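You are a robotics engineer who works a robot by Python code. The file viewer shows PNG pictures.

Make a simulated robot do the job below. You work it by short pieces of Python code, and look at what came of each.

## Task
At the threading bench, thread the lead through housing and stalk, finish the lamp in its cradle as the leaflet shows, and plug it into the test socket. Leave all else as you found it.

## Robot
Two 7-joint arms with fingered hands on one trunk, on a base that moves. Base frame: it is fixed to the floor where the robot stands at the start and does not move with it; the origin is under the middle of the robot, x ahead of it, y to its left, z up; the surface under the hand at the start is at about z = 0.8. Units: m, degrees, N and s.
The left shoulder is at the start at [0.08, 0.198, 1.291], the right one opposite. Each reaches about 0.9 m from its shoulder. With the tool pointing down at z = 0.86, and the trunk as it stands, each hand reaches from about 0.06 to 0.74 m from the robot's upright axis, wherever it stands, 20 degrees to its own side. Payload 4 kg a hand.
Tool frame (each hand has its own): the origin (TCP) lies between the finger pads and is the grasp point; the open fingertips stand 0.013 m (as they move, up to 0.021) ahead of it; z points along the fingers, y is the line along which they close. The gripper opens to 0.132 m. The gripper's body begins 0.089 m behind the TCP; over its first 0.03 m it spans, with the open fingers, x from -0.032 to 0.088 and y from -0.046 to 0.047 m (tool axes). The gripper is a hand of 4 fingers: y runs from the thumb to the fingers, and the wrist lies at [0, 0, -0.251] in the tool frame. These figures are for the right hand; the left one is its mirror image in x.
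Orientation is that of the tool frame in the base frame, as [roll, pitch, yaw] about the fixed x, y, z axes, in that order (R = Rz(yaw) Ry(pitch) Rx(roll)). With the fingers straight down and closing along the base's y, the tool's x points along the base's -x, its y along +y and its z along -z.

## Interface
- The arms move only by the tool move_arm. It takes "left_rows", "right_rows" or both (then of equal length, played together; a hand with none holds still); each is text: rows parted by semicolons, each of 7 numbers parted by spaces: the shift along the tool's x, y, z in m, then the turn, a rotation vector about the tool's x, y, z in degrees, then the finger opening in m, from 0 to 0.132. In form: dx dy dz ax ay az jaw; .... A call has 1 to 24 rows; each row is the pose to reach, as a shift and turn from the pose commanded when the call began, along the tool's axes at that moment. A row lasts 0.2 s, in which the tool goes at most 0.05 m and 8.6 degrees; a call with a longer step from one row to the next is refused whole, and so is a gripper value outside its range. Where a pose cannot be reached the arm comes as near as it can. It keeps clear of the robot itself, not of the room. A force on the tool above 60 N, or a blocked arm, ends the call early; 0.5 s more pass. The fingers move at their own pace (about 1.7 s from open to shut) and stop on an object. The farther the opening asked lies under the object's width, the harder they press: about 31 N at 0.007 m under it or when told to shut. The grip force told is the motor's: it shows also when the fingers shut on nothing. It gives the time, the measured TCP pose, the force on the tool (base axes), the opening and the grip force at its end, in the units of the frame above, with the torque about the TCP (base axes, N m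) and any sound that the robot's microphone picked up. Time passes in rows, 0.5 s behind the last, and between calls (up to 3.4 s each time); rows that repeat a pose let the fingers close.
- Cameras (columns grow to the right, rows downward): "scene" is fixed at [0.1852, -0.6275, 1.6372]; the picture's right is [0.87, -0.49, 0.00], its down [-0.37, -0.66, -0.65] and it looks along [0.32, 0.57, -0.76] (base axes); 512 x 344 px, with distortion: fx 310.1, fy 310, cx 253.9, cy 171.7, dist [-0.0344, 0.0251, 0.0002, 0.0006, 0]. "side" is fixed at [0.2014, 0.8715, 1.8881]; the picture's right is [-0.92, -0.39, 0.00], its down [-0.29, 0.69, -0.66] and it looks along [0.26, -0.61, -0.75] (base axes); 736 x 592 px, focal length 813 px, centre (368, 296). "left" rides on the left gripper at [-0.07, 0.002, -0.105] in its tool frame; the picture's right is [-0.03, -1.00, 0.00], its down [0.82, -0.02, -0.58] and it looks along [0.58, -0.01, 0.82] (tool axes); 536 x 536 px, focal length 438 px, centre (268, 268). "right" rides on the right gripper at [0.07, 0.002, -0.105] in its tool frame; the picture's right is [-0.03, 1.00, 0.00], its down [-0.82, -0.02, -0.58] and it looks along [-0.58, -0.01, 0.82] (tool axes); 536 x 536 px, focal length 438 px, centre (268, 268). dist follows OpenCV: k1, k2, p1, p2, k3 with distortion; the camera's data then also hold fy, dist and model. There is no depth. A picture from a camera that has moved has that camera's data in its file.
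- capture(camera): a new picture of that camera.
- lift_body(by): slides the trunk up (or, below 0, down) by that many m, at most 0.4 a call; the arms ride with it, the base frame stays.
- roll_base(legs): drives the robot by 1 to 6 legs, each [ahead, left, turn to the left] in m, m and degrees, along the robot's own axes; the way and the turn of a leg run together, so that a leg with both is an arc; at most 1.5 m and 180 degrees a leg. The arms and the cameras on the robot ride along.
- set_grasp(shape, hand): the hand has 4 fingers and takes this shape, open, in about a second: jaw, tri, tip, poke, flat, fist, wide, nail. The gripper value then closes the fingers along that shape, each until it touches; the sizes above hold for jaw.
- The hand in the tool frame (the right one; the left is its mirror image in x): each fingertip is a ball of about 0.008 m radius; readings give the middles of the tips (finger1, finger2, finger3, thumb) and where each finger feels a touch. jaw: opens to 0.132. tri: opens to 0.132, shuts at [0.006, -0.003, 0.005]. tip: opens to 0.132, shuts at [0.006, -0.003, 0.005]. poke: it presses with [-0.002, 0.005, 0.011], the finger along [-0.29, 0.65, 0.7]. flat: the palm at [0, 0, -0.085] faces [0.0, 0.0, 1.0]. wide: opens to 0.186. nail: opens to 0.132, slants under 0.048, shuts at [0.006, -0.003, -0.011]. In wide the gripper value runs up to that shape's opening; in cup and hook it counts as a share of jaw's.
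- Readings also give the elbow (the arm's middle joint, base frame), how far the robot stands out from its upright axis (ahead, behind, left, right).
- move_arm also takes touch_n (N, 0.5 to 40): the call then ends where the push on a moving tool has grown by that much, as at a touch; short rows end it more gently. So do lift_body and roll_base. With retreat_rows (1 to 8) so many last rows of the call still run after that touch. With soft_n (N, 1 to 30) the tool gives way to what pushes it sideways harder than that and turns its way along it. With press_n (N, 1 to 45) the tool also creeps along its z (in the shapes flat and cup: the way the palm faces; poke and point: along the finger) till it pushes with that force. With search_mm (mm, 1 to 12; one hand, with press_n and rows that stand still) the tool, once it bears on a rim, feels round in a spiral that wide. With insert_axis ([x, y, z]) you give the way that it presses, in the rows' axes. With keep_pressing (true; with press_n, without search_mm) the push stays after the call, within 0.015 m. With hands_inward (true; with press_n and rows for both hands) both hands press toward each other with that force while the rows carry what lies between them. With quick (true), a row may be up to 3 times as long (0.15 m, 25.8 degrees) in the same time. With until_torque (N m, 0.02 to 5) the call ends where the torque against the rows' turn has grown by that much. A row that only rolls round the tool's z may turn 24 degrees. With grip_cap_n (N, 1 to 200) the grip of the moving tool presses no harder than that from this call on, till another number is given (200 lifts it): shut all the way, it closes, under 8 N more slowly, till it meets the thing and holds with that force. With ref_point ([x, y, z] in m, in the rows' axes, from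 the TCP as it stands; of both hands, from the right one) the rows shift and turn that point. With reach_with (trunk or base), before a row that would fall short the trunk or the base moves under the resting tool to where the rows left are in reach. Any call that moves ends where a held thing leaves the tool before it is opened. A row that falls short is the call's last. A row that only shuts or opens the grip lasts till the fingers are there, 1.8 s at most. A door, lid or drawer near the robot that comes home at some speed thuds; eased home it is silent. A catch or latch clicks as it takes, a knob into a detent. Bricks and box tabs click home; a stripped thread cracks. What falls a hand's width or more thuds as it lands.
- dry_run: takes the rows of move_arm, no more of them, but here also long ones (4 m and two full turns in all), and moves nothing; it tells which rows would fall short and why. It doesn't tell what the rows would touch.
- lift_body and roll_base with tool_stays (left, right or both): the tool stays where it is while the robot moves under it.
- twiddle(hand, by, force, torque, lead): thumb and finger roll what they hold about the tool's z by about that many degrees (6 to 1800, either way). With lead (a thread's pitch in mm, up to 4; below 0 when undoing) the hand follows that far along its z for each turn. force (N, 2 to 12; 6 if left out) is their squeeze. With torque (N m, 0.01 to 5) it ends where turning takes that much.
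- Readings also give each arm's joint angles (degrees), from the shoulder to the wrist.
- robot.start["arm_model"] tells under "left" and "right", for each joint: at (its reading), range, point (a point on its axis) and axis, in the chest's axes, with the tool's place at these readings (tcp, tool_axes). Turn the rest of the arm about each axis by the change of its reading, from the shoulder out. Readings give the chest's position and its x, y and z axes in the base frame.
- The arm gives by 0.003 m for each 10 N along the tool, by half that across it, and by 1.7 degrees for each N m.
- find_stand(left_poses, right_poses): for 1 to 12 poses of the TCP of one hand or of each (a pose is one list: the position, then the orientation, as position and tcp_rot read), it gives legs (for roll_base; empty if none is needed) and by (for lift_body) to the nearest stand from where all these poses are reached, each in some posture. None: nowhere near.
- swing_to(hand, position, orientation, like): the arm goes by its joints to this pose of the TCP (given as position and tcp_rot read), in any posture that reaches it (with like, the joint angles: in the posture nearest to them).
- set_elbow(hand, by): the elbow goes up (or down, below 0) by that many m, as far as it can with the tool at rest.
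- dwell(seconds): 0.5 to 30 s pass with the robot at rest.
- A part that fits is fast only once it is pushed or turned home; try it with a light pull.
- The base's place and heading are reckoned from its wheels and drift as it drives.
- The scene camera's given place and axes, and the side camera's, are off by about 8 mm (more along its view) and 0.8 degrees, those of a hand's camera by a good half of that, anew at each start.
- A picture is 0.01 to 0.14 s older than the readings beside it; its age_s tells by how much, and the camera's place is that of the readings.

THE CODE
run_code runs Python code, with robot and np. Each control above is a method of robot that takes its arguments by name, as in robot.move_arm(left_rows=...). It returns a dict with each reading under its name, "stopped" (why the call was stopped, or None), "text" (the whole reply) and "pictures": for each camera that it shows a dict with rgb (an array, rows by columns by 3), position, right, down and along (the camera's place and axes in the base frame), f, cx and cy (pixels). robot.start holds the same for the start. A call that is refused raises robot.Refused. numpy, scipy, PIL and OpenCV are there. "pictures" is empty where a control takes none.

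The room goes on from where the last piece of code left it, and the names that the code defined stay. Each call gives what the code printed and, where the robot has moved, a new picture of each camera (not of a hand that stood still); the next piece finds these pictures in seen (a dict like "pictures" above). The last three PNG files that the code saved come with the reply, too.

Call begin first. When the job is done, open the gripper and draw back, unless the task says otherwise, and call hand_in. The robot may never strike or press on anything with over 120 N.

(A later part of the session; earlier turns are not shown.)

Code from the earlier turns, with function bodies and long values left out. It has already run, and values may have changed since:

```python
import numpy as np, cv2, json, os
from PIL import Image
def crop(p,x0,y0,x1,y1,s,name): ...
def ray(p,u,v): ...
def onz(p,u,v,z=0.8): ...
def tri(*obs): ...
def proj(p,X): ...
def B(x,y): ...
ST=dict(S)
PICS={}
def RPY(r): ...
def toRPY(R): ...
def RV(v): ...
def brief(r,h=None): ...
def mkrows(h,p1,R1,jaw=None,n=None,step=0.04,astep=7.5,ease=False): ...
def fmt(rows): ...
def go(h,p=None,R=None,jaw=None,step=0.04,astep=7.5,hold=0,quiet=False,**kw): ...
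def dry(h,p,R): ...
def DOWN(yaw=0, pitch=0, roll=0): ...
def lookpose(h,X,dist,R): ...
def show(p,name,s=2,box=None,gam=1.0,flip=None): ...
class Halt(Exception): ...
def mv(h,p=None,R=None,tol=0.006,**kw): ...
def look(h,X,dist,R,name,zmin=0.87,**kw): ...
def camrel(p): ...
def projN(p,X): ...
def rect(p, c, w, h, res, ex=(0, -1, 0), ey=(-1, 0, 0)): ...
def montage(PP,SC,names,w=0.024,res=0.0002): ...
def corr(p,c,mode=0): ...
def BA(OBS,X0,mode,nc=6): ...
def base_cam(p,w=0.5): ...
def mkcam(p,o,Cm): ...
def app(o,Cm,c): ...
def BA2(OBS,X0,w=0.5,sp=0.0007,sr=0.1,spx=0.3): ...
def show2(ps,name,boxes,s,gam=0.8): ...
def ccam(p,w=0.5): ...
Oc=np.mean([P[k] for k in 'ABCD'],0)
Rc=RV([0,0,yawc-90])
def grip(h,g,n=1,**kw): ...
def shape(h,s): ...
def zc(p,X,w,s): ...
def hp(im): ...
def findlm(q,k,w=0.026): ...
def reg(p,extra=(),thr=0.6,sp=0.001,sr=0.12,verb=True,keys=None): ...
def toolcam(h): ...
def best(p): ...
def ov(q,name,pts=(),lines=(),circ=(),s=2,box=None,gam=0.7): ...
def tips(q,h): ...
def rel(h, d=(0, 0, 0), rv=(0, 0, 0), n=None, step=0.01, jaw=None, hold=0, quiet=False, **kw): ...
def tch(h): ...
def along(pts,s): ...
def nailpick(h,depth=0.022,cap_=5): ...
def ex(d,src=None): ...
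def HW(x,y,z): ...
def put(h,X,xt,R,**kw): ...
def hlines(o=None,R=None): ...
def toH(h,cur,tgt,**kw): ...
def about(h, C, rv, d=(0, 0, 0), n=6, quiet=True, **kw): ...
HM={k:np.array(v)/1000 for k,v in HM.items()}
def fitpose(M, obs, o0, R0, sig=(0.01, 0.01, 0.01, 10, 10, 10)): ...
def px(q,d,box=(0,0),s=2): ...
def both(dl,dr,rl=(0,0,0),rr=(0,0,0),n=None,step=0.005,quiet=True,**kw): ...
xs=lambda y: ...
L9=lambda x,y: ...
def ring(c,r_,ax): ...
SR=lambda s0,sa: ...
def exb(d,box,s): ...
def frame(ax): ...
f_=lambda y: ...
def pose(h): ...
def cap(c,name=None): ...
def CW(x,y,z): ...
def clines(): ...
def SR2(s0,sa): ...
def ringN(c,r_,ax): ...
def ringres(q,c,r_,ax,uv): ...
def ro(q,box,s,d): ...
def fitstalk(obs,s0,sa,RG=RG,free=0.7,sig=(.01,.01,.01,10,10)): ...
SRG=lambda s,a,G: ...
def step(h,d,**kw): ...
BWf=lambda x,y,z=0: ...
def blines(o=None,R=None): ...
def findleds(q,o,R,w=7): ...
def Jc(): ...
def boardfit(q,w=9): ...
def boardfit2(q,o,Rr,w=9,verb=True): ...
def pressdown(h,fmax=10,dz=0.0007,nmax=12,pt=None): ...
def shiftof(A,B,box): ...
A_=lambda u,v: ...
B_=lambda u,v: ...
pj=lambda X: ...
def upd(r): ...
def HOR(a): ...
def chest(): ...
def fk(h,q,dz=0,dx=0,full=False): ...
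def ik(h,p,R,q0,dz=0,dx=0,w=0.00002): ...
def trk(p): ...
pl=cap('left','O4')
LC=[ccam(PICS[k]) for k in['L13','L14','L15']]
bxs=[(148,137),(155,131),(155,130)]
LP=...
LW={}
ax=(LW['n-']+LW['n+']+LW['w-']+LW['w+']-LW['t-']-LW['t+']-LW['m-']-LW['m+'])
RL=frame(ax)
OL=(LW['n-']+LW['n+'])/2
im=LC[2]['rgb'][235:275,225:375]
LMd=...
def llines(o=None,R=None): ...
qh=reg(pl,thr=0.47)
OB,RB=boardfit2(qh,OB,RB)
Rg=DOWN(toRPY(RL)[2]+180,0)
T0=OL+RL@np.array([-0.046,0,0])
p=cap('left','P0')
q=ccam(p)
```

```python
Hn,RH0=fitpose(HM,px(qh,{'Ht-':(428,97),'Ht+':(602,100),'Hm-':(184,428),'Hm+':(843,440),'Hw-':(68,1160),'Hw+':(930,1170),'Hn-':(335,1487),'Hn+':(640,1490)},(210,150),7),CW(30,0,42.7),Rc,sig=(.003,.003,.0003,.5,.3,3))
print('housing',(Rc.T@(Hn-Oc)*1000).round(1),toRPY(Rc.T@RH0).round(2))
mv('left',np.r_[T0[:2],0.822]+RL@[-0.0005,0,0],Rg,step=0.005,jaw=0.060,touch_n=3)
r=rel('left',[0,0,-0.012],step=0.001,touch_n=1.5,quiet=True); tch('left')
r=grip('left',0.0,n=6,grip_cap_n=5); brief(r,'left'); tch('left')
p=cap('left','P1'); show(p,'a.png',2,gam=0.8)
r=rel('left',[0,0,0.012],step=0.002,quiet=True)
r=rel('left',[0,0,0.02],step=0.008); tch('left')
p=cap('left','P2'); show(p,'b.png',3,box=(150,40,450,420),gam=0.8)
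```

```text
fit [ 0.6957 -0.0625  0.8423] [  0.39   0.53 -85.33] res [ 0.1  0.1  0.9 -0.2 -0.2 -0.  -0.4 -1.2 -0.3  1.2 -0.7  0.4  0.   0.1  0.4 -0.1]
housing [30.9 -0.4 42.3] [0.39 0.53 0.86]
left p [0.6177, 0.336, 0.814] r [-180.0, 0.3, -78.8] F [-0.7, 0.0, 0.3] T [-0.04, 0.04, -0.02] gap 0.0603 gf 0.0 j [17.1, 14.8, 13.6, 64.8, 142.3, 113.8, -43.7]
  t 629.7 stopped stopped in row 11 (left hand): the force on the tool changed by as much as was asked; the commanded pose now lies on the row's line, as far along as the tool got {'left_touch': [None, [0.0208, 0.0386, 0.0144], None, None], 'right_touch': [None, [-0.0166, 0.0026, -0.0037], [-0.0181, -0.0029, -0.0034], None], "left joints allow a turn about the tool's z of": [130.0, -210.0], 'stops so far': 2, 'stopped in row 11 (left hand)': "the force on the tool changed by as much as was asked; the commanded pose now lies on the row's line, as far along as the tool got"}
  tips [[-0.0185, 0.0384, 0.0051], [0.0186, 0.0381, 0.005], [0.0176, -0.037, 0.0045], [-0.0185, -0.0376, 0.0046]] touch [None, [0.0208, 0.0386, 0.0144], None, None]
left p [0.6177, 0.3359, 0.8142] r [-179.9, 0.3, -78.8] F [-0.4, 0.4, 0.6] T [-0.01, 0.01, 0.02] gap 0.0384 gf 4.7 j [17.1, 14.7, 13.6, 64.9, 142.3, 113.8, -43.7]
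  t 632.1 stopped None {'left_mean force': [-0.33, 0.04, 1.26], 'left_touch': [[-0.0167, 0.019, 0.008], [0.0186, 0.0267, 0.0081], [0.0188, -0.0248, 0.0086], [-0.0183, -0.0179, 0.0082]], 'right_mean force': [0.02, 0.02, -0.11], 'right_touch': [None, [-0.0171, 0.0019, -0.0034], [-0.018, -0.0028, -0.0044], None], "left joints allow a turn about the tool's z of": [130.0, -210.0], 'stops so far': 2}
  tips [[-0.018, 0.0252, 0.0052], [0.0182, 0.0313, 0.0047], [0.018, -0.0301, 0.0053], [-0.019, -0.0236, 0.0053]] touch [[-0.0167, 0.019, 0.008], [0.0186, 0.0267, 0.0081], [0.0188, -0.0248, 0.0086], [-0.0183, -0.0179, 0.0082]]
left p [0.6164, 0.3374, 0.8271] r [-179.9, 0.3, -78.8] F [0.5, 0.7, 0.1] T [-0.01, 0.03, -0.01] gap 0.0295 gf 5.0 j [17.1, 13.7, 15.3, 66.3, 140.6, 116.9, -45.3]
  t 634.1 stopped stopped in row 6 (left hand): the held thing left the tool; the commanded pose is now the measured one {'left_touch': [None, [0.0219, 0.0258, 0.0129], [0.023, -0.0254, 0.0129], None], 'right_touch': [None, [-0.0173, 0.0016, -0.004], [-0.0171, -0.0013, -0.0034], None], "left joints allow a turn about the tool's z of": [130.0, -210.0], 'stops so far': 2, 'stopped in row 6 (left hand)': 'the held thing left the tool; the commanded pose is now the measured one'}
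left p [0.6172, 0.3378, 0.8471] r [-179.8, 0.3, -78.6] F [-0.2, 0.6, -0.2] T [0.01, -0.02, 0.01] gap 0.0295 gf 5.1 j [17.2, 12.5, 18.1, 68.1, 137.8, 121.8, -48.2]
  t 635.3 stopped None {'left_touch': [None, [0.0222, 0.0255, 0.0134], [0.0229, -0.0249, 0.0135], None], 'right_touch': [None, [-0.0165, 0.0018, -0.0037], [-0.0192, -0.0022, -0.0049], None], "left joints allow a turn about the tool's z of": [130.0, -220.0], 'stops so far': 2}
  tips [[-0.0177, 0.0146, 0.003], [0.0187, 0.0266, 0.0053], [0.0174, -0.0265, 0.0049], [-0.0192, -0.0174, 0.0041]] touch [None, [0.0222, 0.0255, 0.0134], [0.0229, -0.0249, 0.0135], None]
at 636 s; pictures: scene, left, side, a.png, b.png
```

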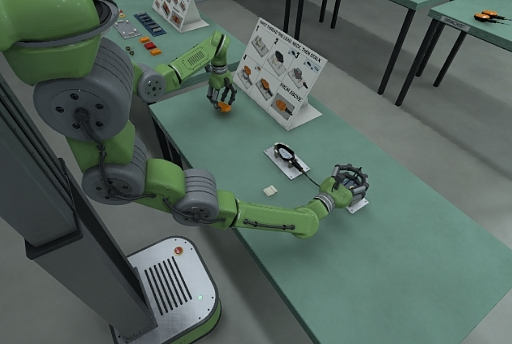

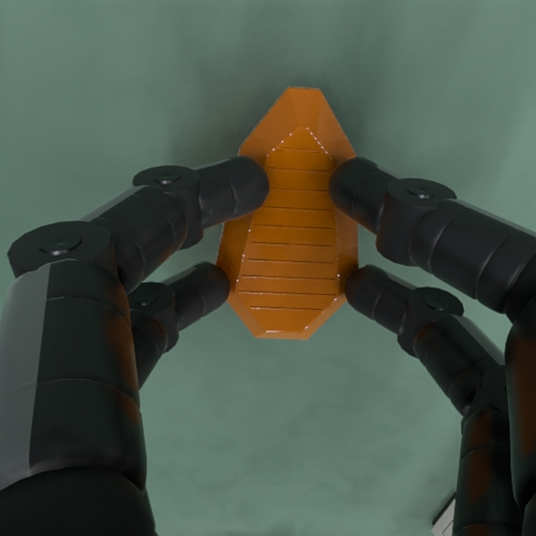

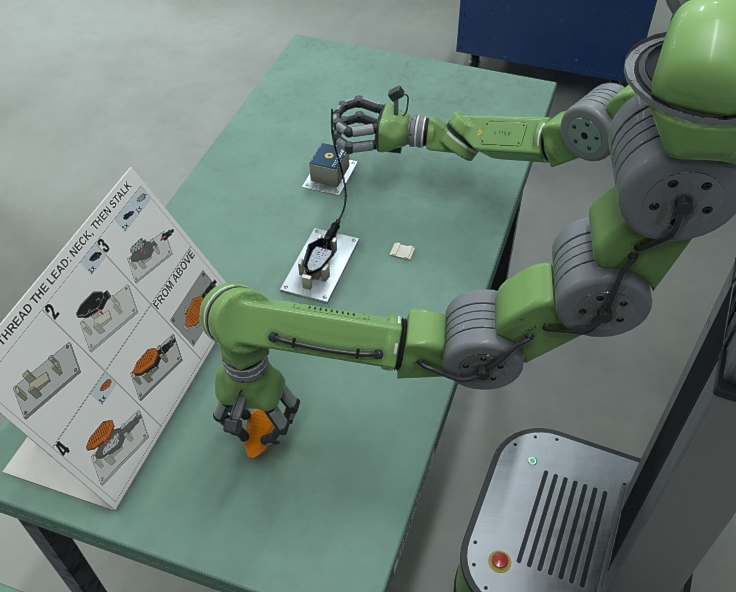

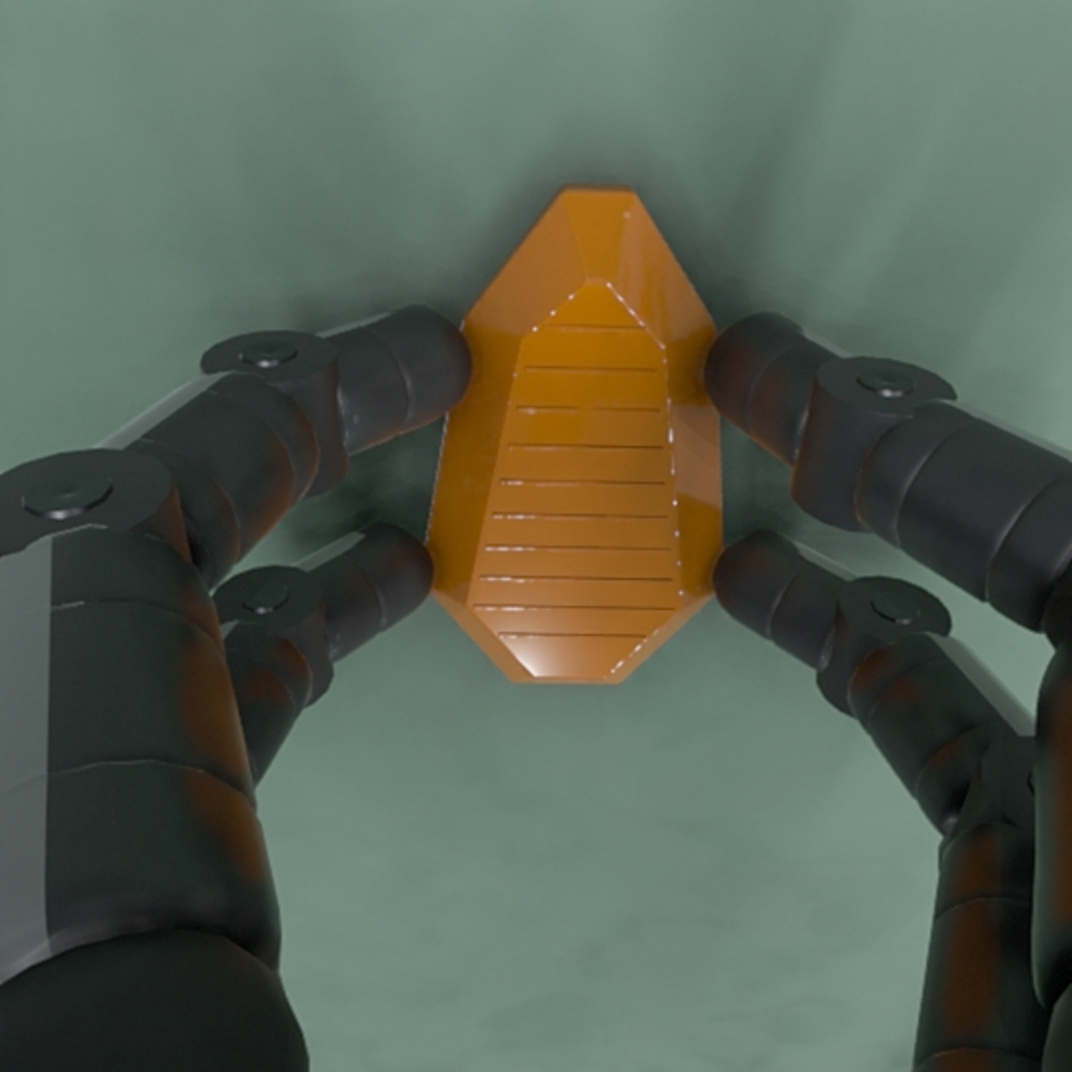

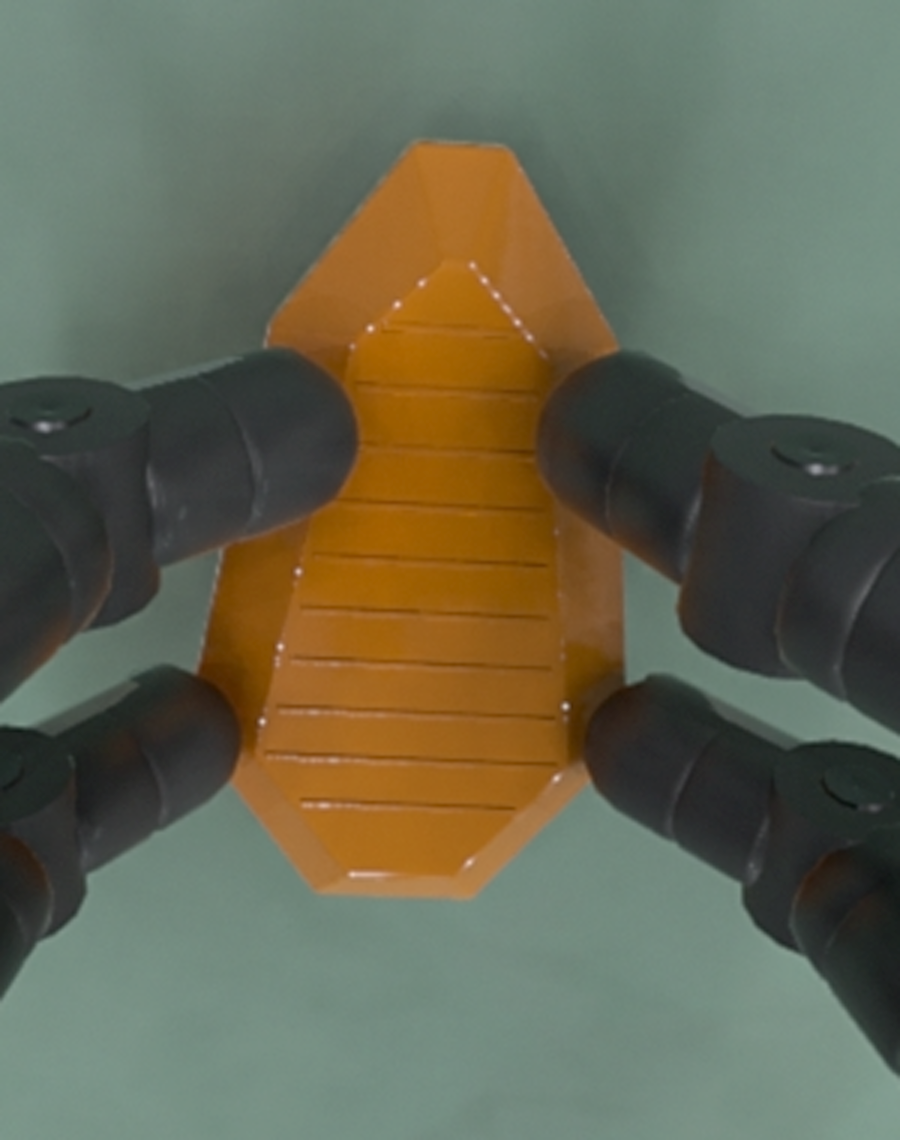

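```python
r=rel('left',[0,0,-0.032],step=0.002,touch_n=1.2,quiet=True); tch('left')
r=grip('left',0.066,n=3)
r=rel('left',[0,0,0.014],step=0.005,quiet=True)
p=cap('left','P3'); q=ccam(p); ov(q,'a.png',lines=llines(),s=2,gam=0.8)
show(PICS['P1'],'b.png',6,box=(190,80,400,350),gam=0.7)
```

```text
left p [0.618, 0.3368, 0.8248] r [-179.9, 0.3, -78.6] F [1.0, -1.3, 2.8] T [-0.03, -0.05, -0.01] gap 0.0232 gf 5.2 j [17.1, 13.8, 15.2, 66.1, 140.9, 116.4, -45.0]
  t 640.9 stopped stopped in row 13 (left hand): the force on the tool changed by as much as was asked; the commanded pose now lies on the row's line, as far along as the tool got {'left_touch': [None, [0.0226, 0.0203, 0.0129], [0.0221, -0.0205, 0.0133], None], 'right_touch': [None, [-0.017, 0.0015, -0.004], [-0.0177, -0.0015, -0.004], None], "left joints allow a turn about the tool's z of": [130.0, -210.0], 'stops so far': 2, 'stopped in row 13 (left hand)': "the force on the tool changed by as much as was asked; the commanded pose now lies on the row's line, as far along as the tool got"}
  tips [[-0.0174, 0.013, 0.0029], [0.0177, 0.0209, 0.0042], [0.0185, -0.0209, 0.0043], [-0.0196, -0.0134, 0.004]] touch [None, [0.0226, 0.0203, 0.0129], [0.0221, -0.0205, 0.0133], None]
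at 643 s; pictures: scene, left, side, a.png, b.png
```

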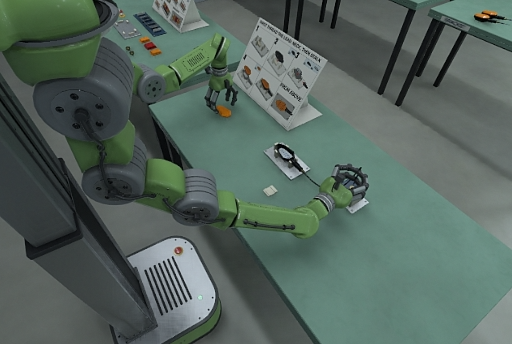

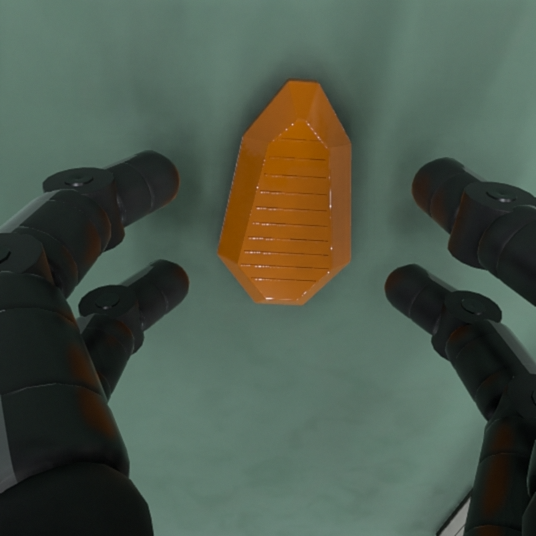

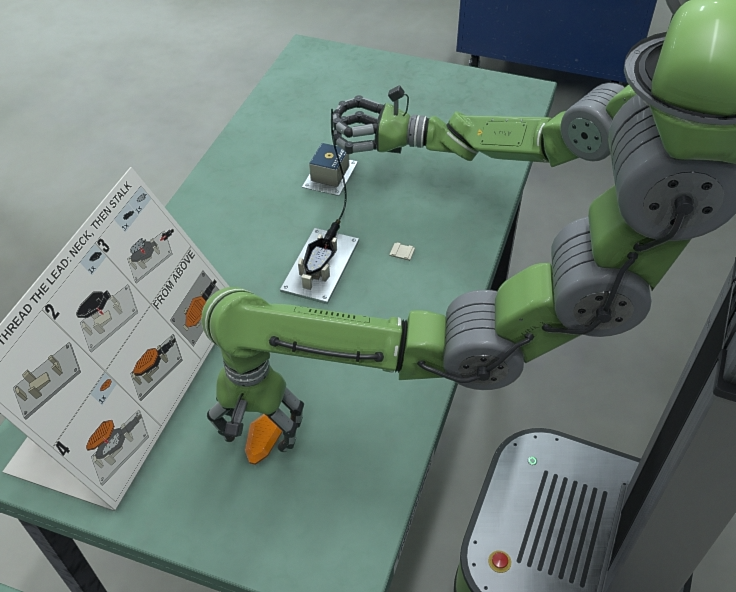

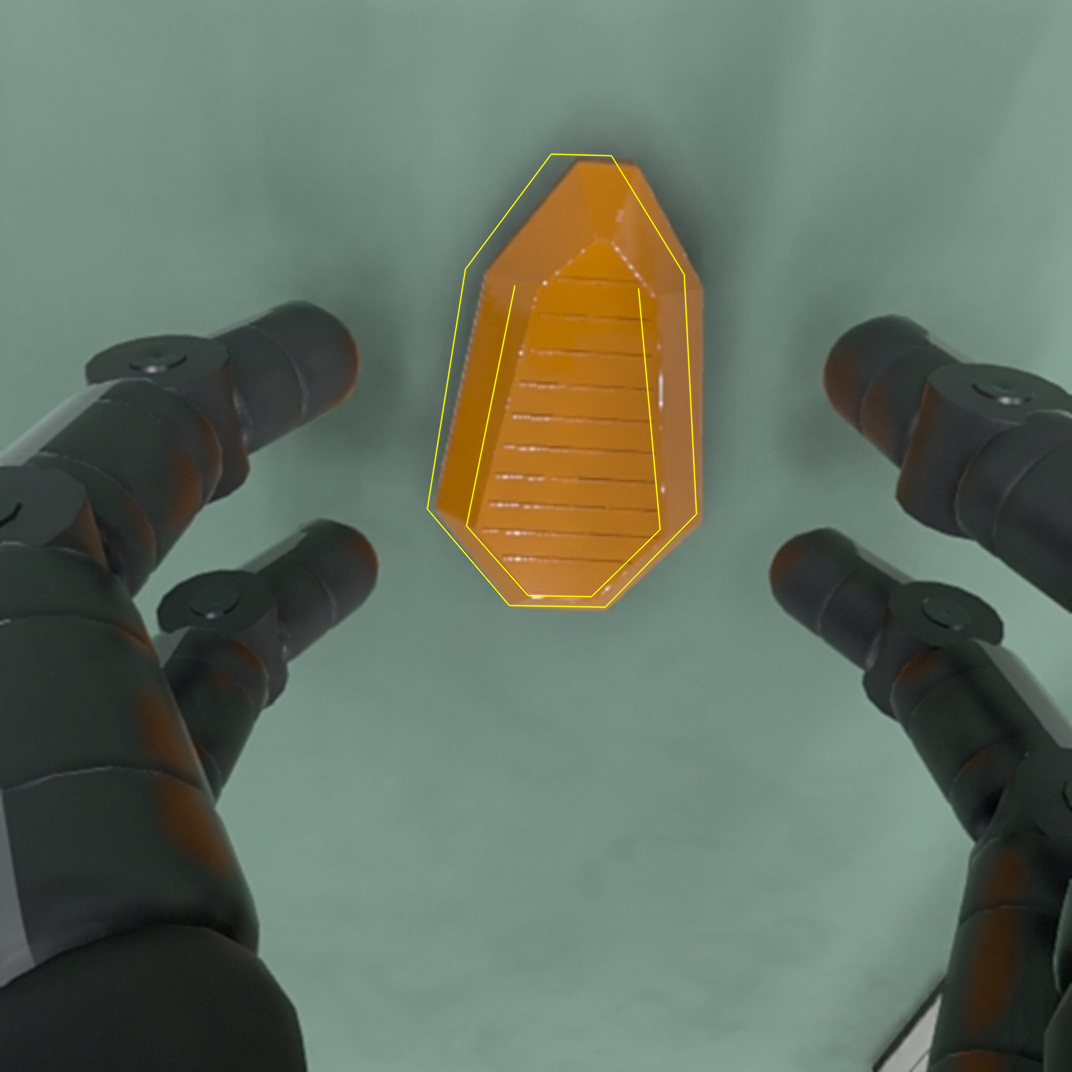

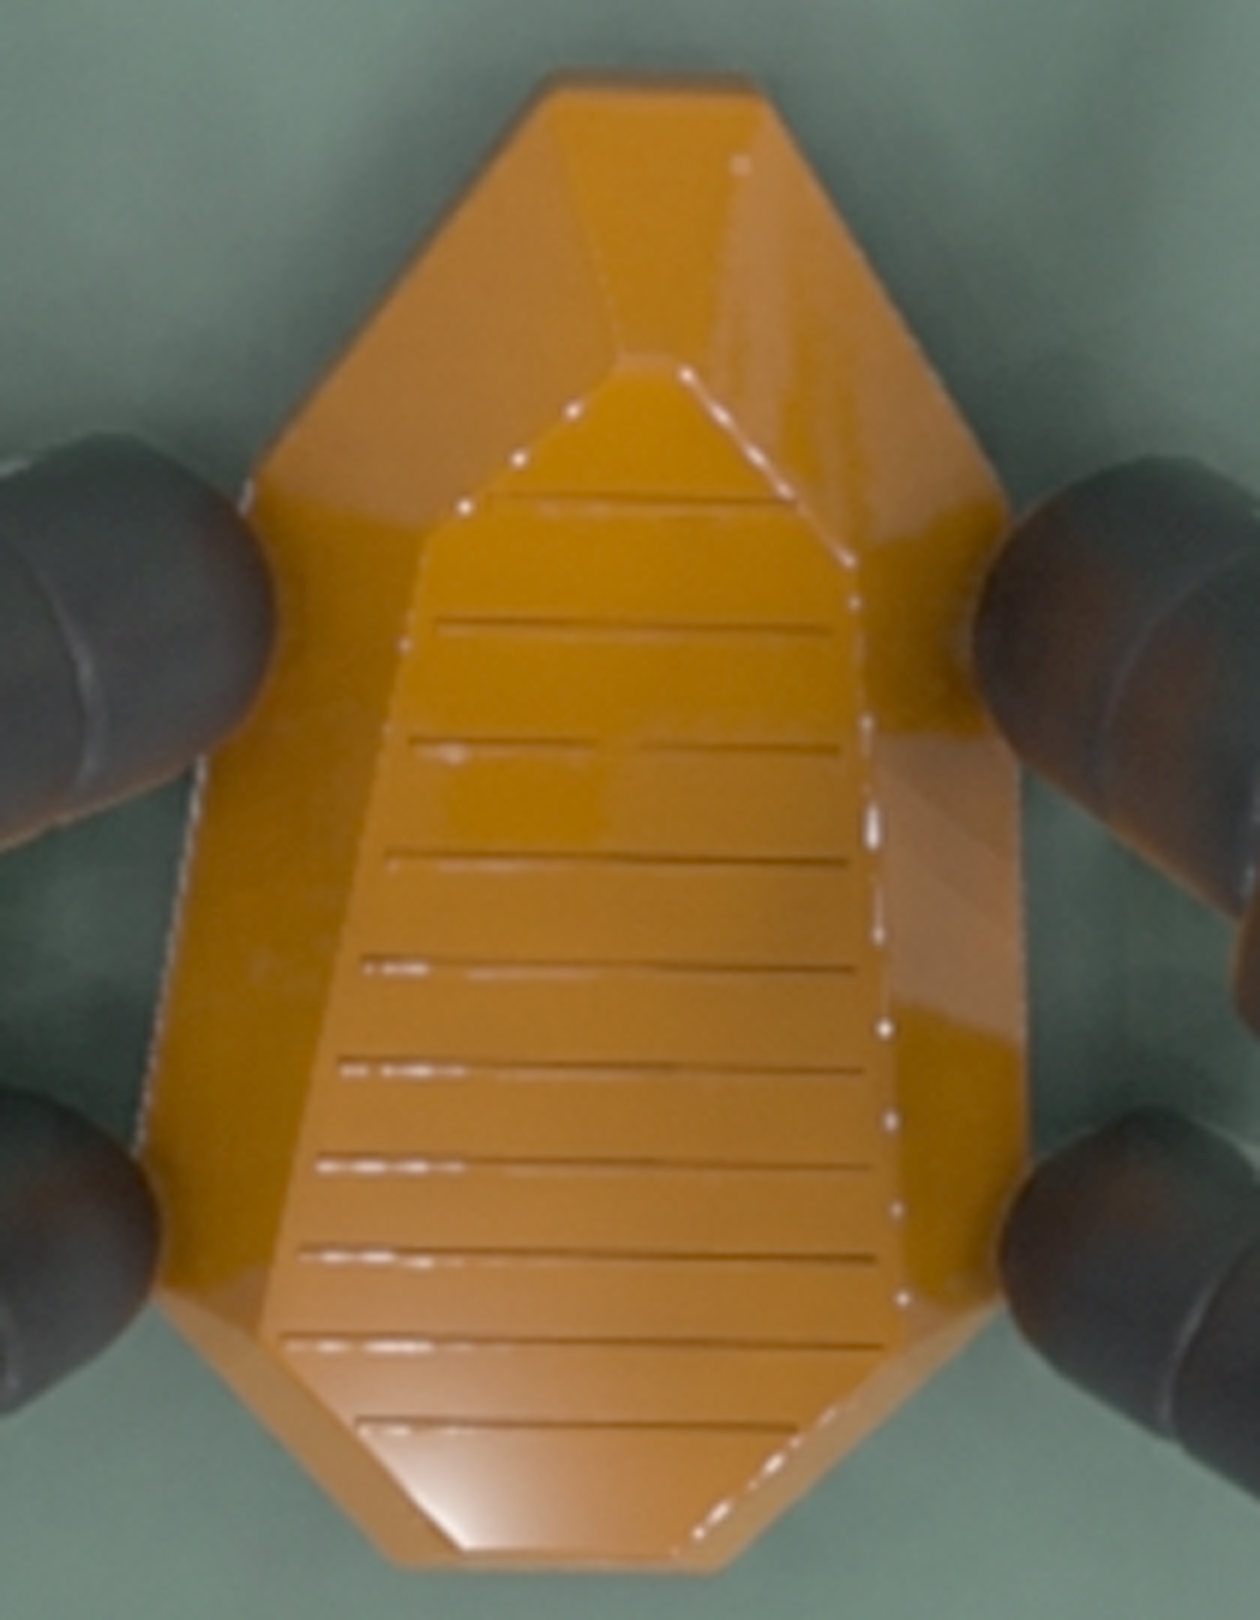

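```python
tc=toolcam('left')
ob=px(tc,{'t-':(553,97),'t+':(768,99),'m-':(250,487),'m+':(1008,515),'w-':(140,1287),'w+':(1028,1283),'n-':(398,1566),'n+':(718,1572),'Tm-':(427,538),'Tm+':(853,565),'Tw-':(265,1337),'Tw+':(906,1340),'Tn-':(465,1550),'Tn+':(676,1553)},(190,80),6)
o,R=fitpose(LMd,[x for x in ob if x[1][0]!='w'],np.array([0.046,0,0.009]),np.diag([1.,-1,-1])); print('lens in tool',o*1000,'band top z',(o+R@np.array([-0.046,0,0.0031]))*1000)
OL,RL=fitpose(LMd,px(q,{'t-':(577,162),'t+':(637,166),'m-':(486,276),'m+':(703,291),'w-':(436,508),'w+':(702,521),'n-':(511,607),'n+':(607,609),'Tm-':(540,287),'Tm+':(659,297)}),OL,RL,sig=(.01,.01,.003,.5,.5,10))
r=rel('left',[0,0,0.015],quiet=True)
r=shape('left','nail')
for g in(0.066,0.058,0.054,0.050,0.046):
    r=grip('left',g,n=1); print(g,ST['left_finger_gap'],np.round(np.abs(np.array(ST['left_fingertips'])[:,1]).mean(),4),np.round(np.array(ST['left_fingertips'])[:,2].mean(),4))
tch('right')
```

```text
fit [ 0.0459 -0.      0.0091] [179.73   0.05   0.09] res [ 0.3  0.2 -0.5  0.9  0.7 -0.2  0.2 -1.7  0.1  0.3  0.1  0.1 -0.2  1.9  0.3 -0.9 -1.5 -1.   0.8  0.4 -0.4 -0.1 -0.1 -0. ]
lens in tool [45.8737 -0.0166  9.0642] band top z [-0.1287 -0.1065  6.0004]
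fit [0.627  0.2919 0.8051] [ -0.38  -0.05 -81.  ] res [ 0.8  0.4  0.3  0.5  0.7 -1.7 -0.3 -2.4  0.   0.1 -0.3  0.3  0.5 -0.3 -0.1  0.8 -1.4  1.8 -0.2  0.6]
0.066 0.0665 0.0378 0.0016
0.058 0.059 0.0354 -0.0035
0.054 0.0541 0.032 -0.0065
0.05 0.0511 0.0328 -0.0096
0.046 0.0476 0.0306 -0.0111
  tips [[0.0182, 0.0037, -0.011], [-0.0182, 0.0072, -0.0099], [-0.018, -0.0064, -0.011], [0.0191, -0.0077, -0.0108]] touch [None, [-0.0173, 0.0016, -0.0042], [-0.0174, -0.0016, -0.0041], None]
at 651 s; pictures: scene, left, side
```

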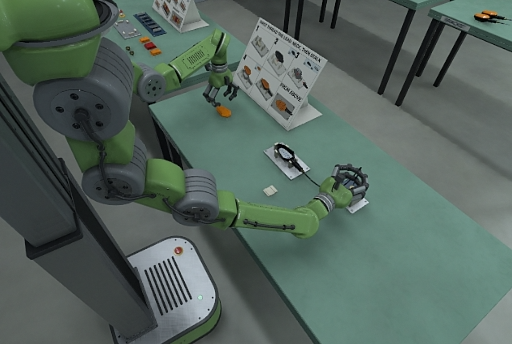

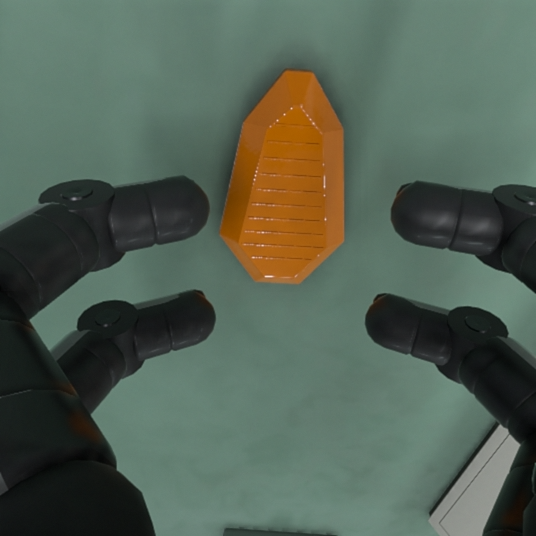

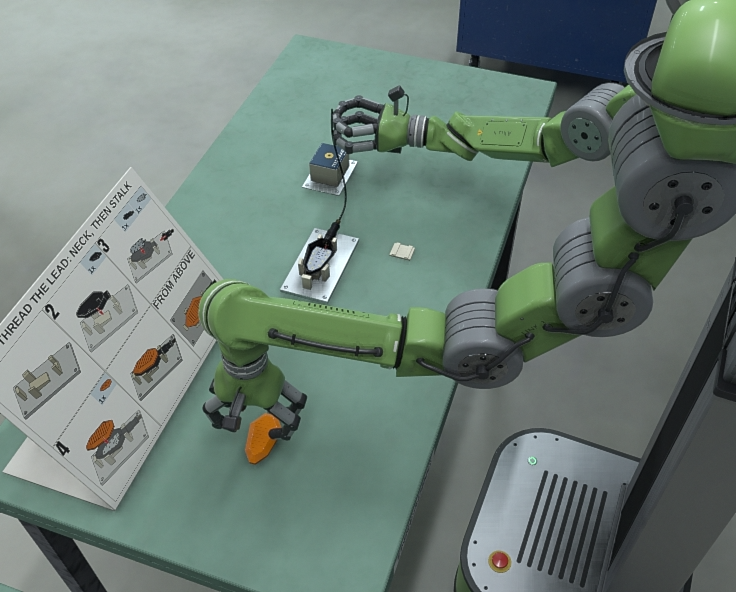

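```python
Rg=DOWN(toRPY(RL)[2]+180,0); T0=OL+RL@np.array([-0.0475,0,0])
mv('left',np.r_[T0[:2],0.825],Rg,jaw=0.056,step=0.01)
r=grip('left',0.056,n=2)
p=cap('left','P4'); q=ccam(p); ov(q,'c.png',lines=llines(),pts=[np.r_[x[:2],0.807] for x in tips(q,'left')],s=2,gam=0.8)
r=rel('left',[0,0,-0.026],step=0.0015,touch_n=1.5,quiet=True); tch('left')
r=grip('left',0.052,n=2,grip_cap_n=4); 
r=rel('left',[0,0,-0.006],step=0.001,touch_n=2.5,quiet=True); brief(r,'left'); tch('left')
r=rel('left',[0,0,-0.002],n=1,hold=5,jaw=0.0,grip_cap_n=4); tch('left')
p=cap('left','P5'); show(p,'a.png',2,gam=0.8)
```

```text
left p [0.616, 0.3385, 0.8039] r [-179.9, -0.1, -81.1] F [0.7, -0.4, -0.1] T [0.02, -0.03, -0.01] gap 0.056 gf 0.0 j [17.4, 15.0, 12.9, 63.5, 144.0, 111.2, -45.0]
  t 656.5 stopped stopped in row 16 (left hand): the force on the tool changed by as much as was asked; the commanded pose now lies on the row's line, as far along as the tool got {'right_touch': [None, [-0.0166, 0.002, -0.0042], [-0.0181, -0.0015, -0.0036], None], "left joints allow a turn about the tool's z of": [130.0, -210.0], 'stops so far': 2, 'stopped in row 16 (left hand)': "the force on the tool changed by as much as was asked; the commanded pose now lies on the row's line, as far along as the tool got"}
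  tips [[-0.0177, 0.0354, -0.0049], [0.0184, 0.0363, -0.005], [0.0181, -0.0355, -0.0052], [-0.0193, -0.0362, -0.005]] touch None
left p [0.6166, 0.338, 0.8017] r [-179.9, -0.2, -81.0] F [-0.4, 0.1, 0.4] T [0.02, 0.02, -0.02] gap 0.0517 gf 0.1 j [17.4, 15.5, 12.4, 62.9, 144.4, 110.2, -44.4]
  t 659.0 stopped stopped in row 6 (left hand): the force on the tool changed by as much as was asked; the commanded pose now lies on the row's line, as far along as the tool got {'right_touch': [None, [-0.0167, 0.0019, -0.0038], [-0.0181, -0.0019, -0.004], None], "left joints allow a turn about the tool's z of": [130.0, -210.0], 'stops so far': 2, 'stopped in row 6 (left hand)': "the force on the tool changed by as much as was asked; the commanded pose now lies on the row's line, as far along as the tool got"}
left p [0.6166, 0.338, 0.8017] r [-179.9, -0.2, -81.0] F [-0.4, 0.1, 0.4] T [0.02, 0.02, -0.02] gap 0.0517 gf 0.1 j [17.4, 15.5, 12.4, 62.9, 144.4, 110.2, -44.4]
  t 659.0 stopped stopped in row 6 (left hand): the force on the tool changed by as much as was asked; the commanded pose now lies on the row's line, as far along as the tool got {'right_touch': [None, [-0.0167, 0.0019, -0.0038], [-0.0181, -0.0019, -0.004], None], "left joints allow a turn about the tool's z of": [130.0, -210.0], 'stops so far': 2, 'stopped in row 6 (left hand)': "the force on the tool changed by as much as was asked; the commanded pose now lies on the row's line, as far along as the tool got"}
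  tips [[-0.0187, 0.0334, -0.0082], [0.0177, 0.0339, -0.0077], [0.0179, -0.0341, -0.0079], [-0.017, -0.0341, -0.0096]] touch None
left p [0.617, 0.3381, 0.7979] r [-179.9, -0.2, -81.0] F [-0.3, 1.0, -0.5] T [0.0, -0.01, 0.0] gap 0.0406 gf 4.2 j [17.4, 15.6, 12.2, 62.6, 144.7, 109.8, -44.3]
  t 660.5 stopped None {'left_mean force': [-0.01, -0.06, 0.4], 'left_touch': [[-0.0168, 0.0166, -0.0086], [0.0198, 0.0241, -0.0083], [0.0187, -0.026, -0.0078], [-0.0178, -0.0199, -0.0071]], 'right_mean force': [-0.07, 0.24, -0.05], 'right_touch': [None, [-0.0169, 0.002, -0.0043], [-0.0182, -0.0023, -0.0035], None], "left joints allow a turn about the tool's z of": [130.0, -210.0], 'stops so far': 2}
  tips [[-0.0179, 0.0234, -0.011], [0.0184, 0.03, -0.0103], [0.018, -0.0318, -0.0112], [-0.0188, -0.0264, -0.0114]] touch [[-0.0168, 0.0166, -0.0086], [0.0198, 0.0241, -0.0083], [0.0187, -0.026, -0.0078], [-0.0178, -0.0199, -0.0071]]
at 661 s; pictures: scene, left, side, c.png, a.png
```

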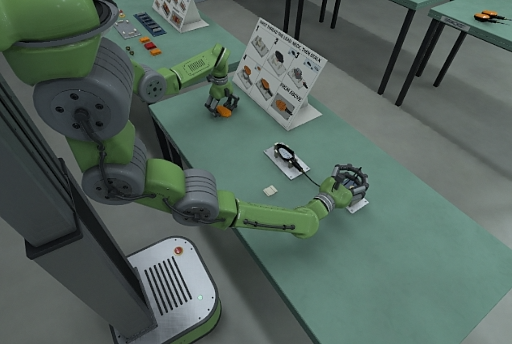

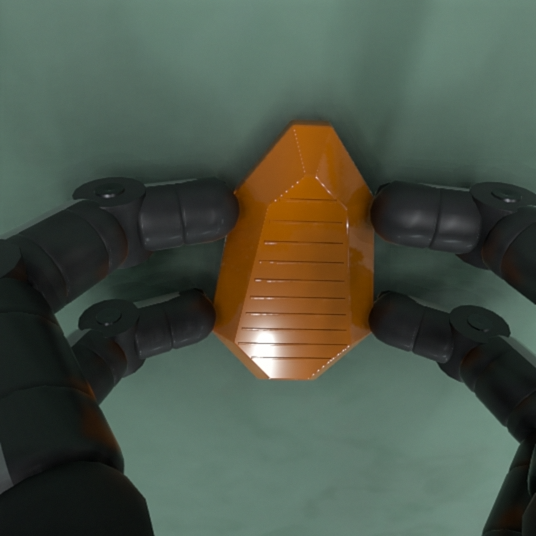

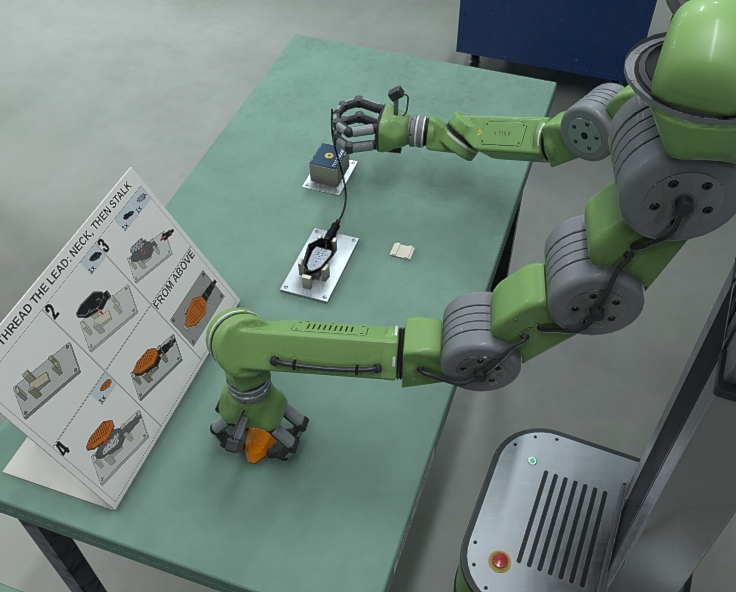

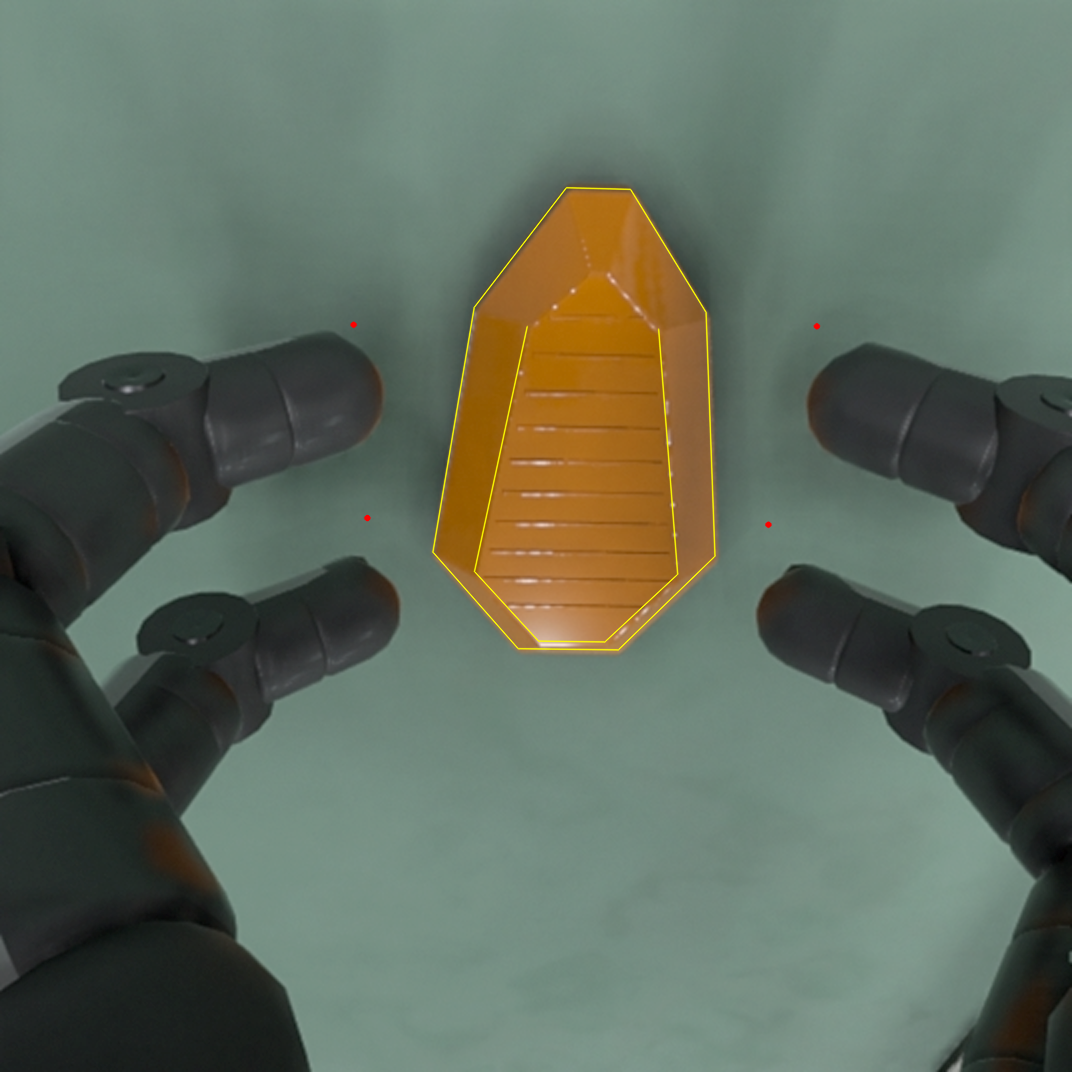

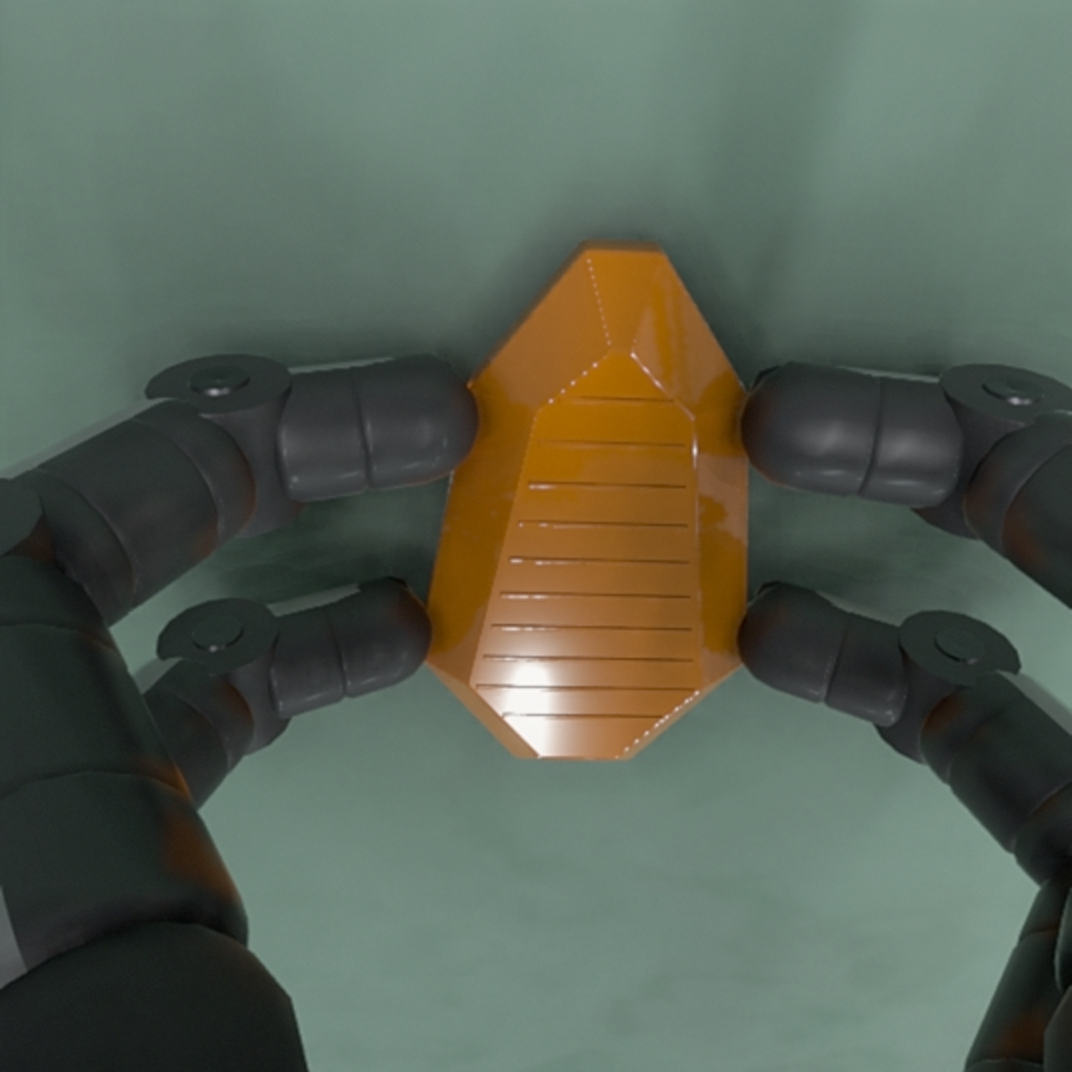

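```python
r=rel('left',[0,0,-0.0015],n=1,hold=2,jaw=0.049,quiet=True); print(pose('left')[0],r.get('left_mean force')); tch('left')
r=grip('left',0.049,n=3,press_n=5); print(pose('left')[0],r.get('left_mean force')); tch('left')
r=rel('left',[0,0,-0.001],n=1,hold=4,jaw=0.0,grip_cap_n=4,quiet=True); print(pose('left')[0],r.get('left_mean force')); tch('left')
r=rel('left',[0,0,0.010],step=0.002,quiet=True); print(pose('left')[0]); tch('left')
p0=cap('left','P6')
r=upd(robot.dwell(seconds=2.5)); tch('left'); print(ST['left_finger_gap'],ST['left_finger_force'])
p=cap('left','P7')
im=np.hstack([cv2.resize(np.ascontiguousarray(x['rgb'][100:400,190:400]),None,fx=2.5,fy=2.5,interpolation=cv2.INTER_CUBIC) for x in(PICS['P5'],p0,p)])
Image.fromarray((255*(im/255.)**0.7).astype(np.uint8)).save('a.png')
```

```text
[0.6199 0.3388 0.8027] [-1.13, 0.59, 6.29]
  tips [[-0.0174, 0.0266, -0.0105], [0.0181, 0.0359, -0.0081], [0.0178, -0.0313, -0.0064], [-0.0179, -0.0297, -0.0107]] touch [None, None, [0.017, -0.0271, 0.002], None]
[0.6181 0.3384 0.8046] [-5.3, 0.4, 10.04]
  tips [[-0.0174, 0.0266, -0.0105], [0.0174, 0.0326, -0.0098], [0.0176, -0.0347, -0.0039], [-0.0179, -0.0297, -0.0107]] touch [None, None, [0.0164, -0.0333, 0.0047], None]
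[0.6184 0.3391 0.8019] [-0.84, 0.52, 2.29]
  tips [[-0.0177, 0.0217, -0.011], [0.0181, 0.0288, -0.0113], [0.0174, -0.0296, -0.0114], [-0.018, -0.0255, -0.0112]] touch [[-0.015, 0.0174, -0.0039], [0.0212, 0.0245, -0.0046], [0.0197, -0.0267, -0.0049], [-0.0143, -0.0207, -0.0042]]
[0.6184 0.3389 0.8107]
  tips [[-0.0177, 0.0217, -0.011], [0.0181, 0.0288, -0.0113], [0.0174, -0.0296, -0.0114], [-0.018, -0.0255, -0.0112]] touch [[-0.0137, 0.0172, -0.0033], [0.0215, 0.0257, -0.0039], [0.0221, -0.0261, -0.003], [-0.0136, -0.021, -0.004]]
  tips [[-0.0177, 0.0217, -0.011], [0.0181, 0.0288, -0.0113], [0.0174, -0.0296, -0.0114], [-0.018, -0.0255, -0.0112]] touch [[-0.0145, 0.0171, -0.0034], [0.0221, 0.0255, -0.005], [0.0224, -0.0264, -0.0045], [-0.015, -0.0207, -0.0039]]
0.0382 3.8
at 668 s; pictures: scene, left, side, a.png
```

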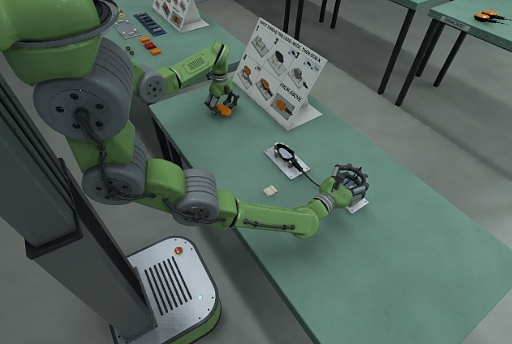

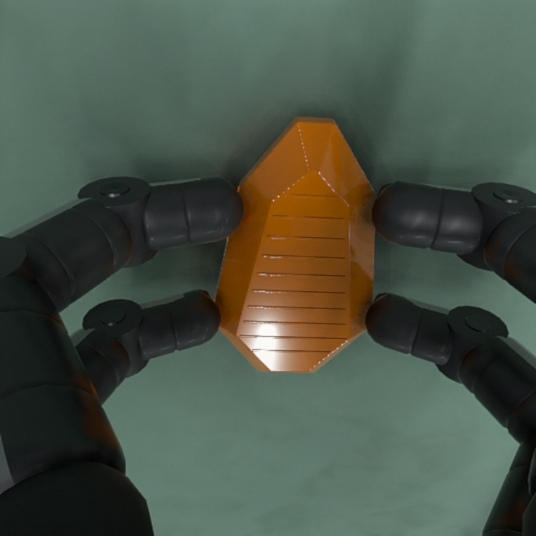

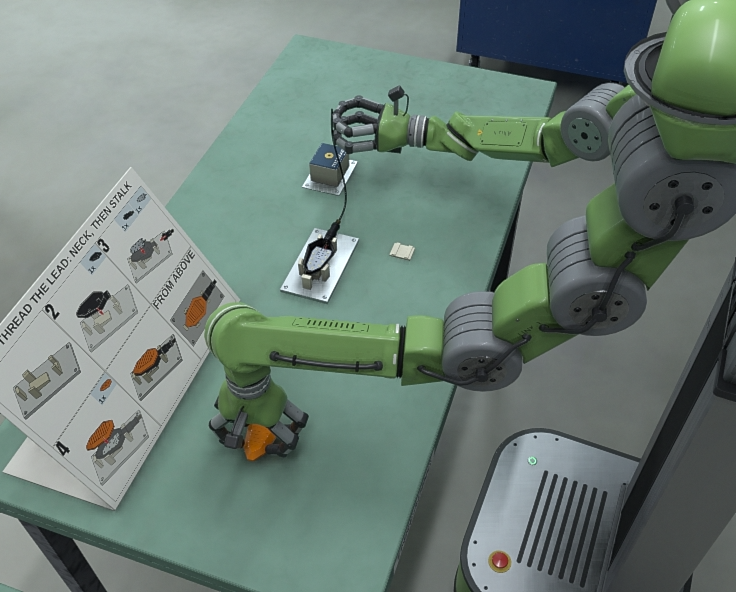

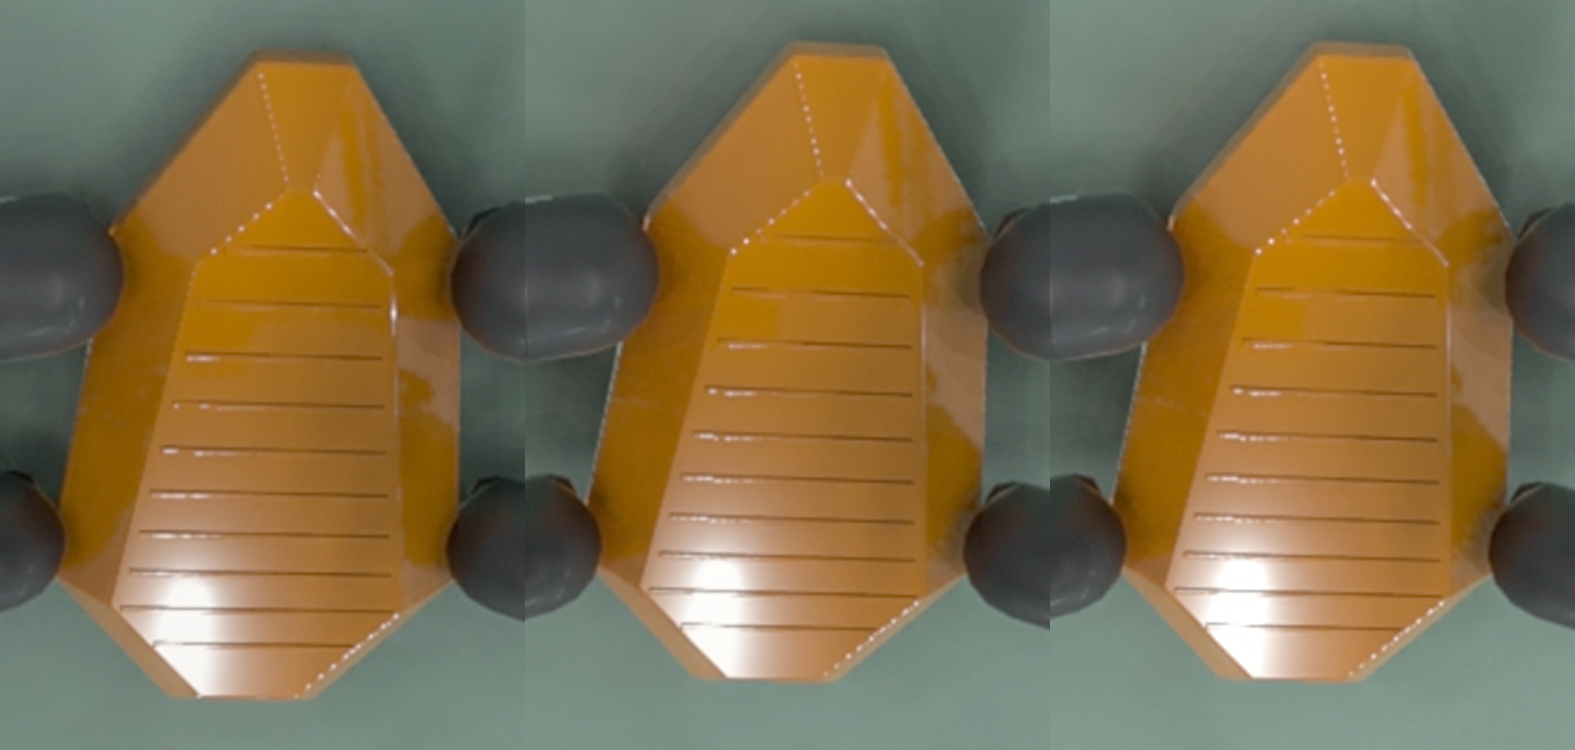

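```python
show(PICS['P7'],'a.png',6,box=(200,105,390,385),gam=0.7)
```

```text
at 668 s; pictures: a.png
```

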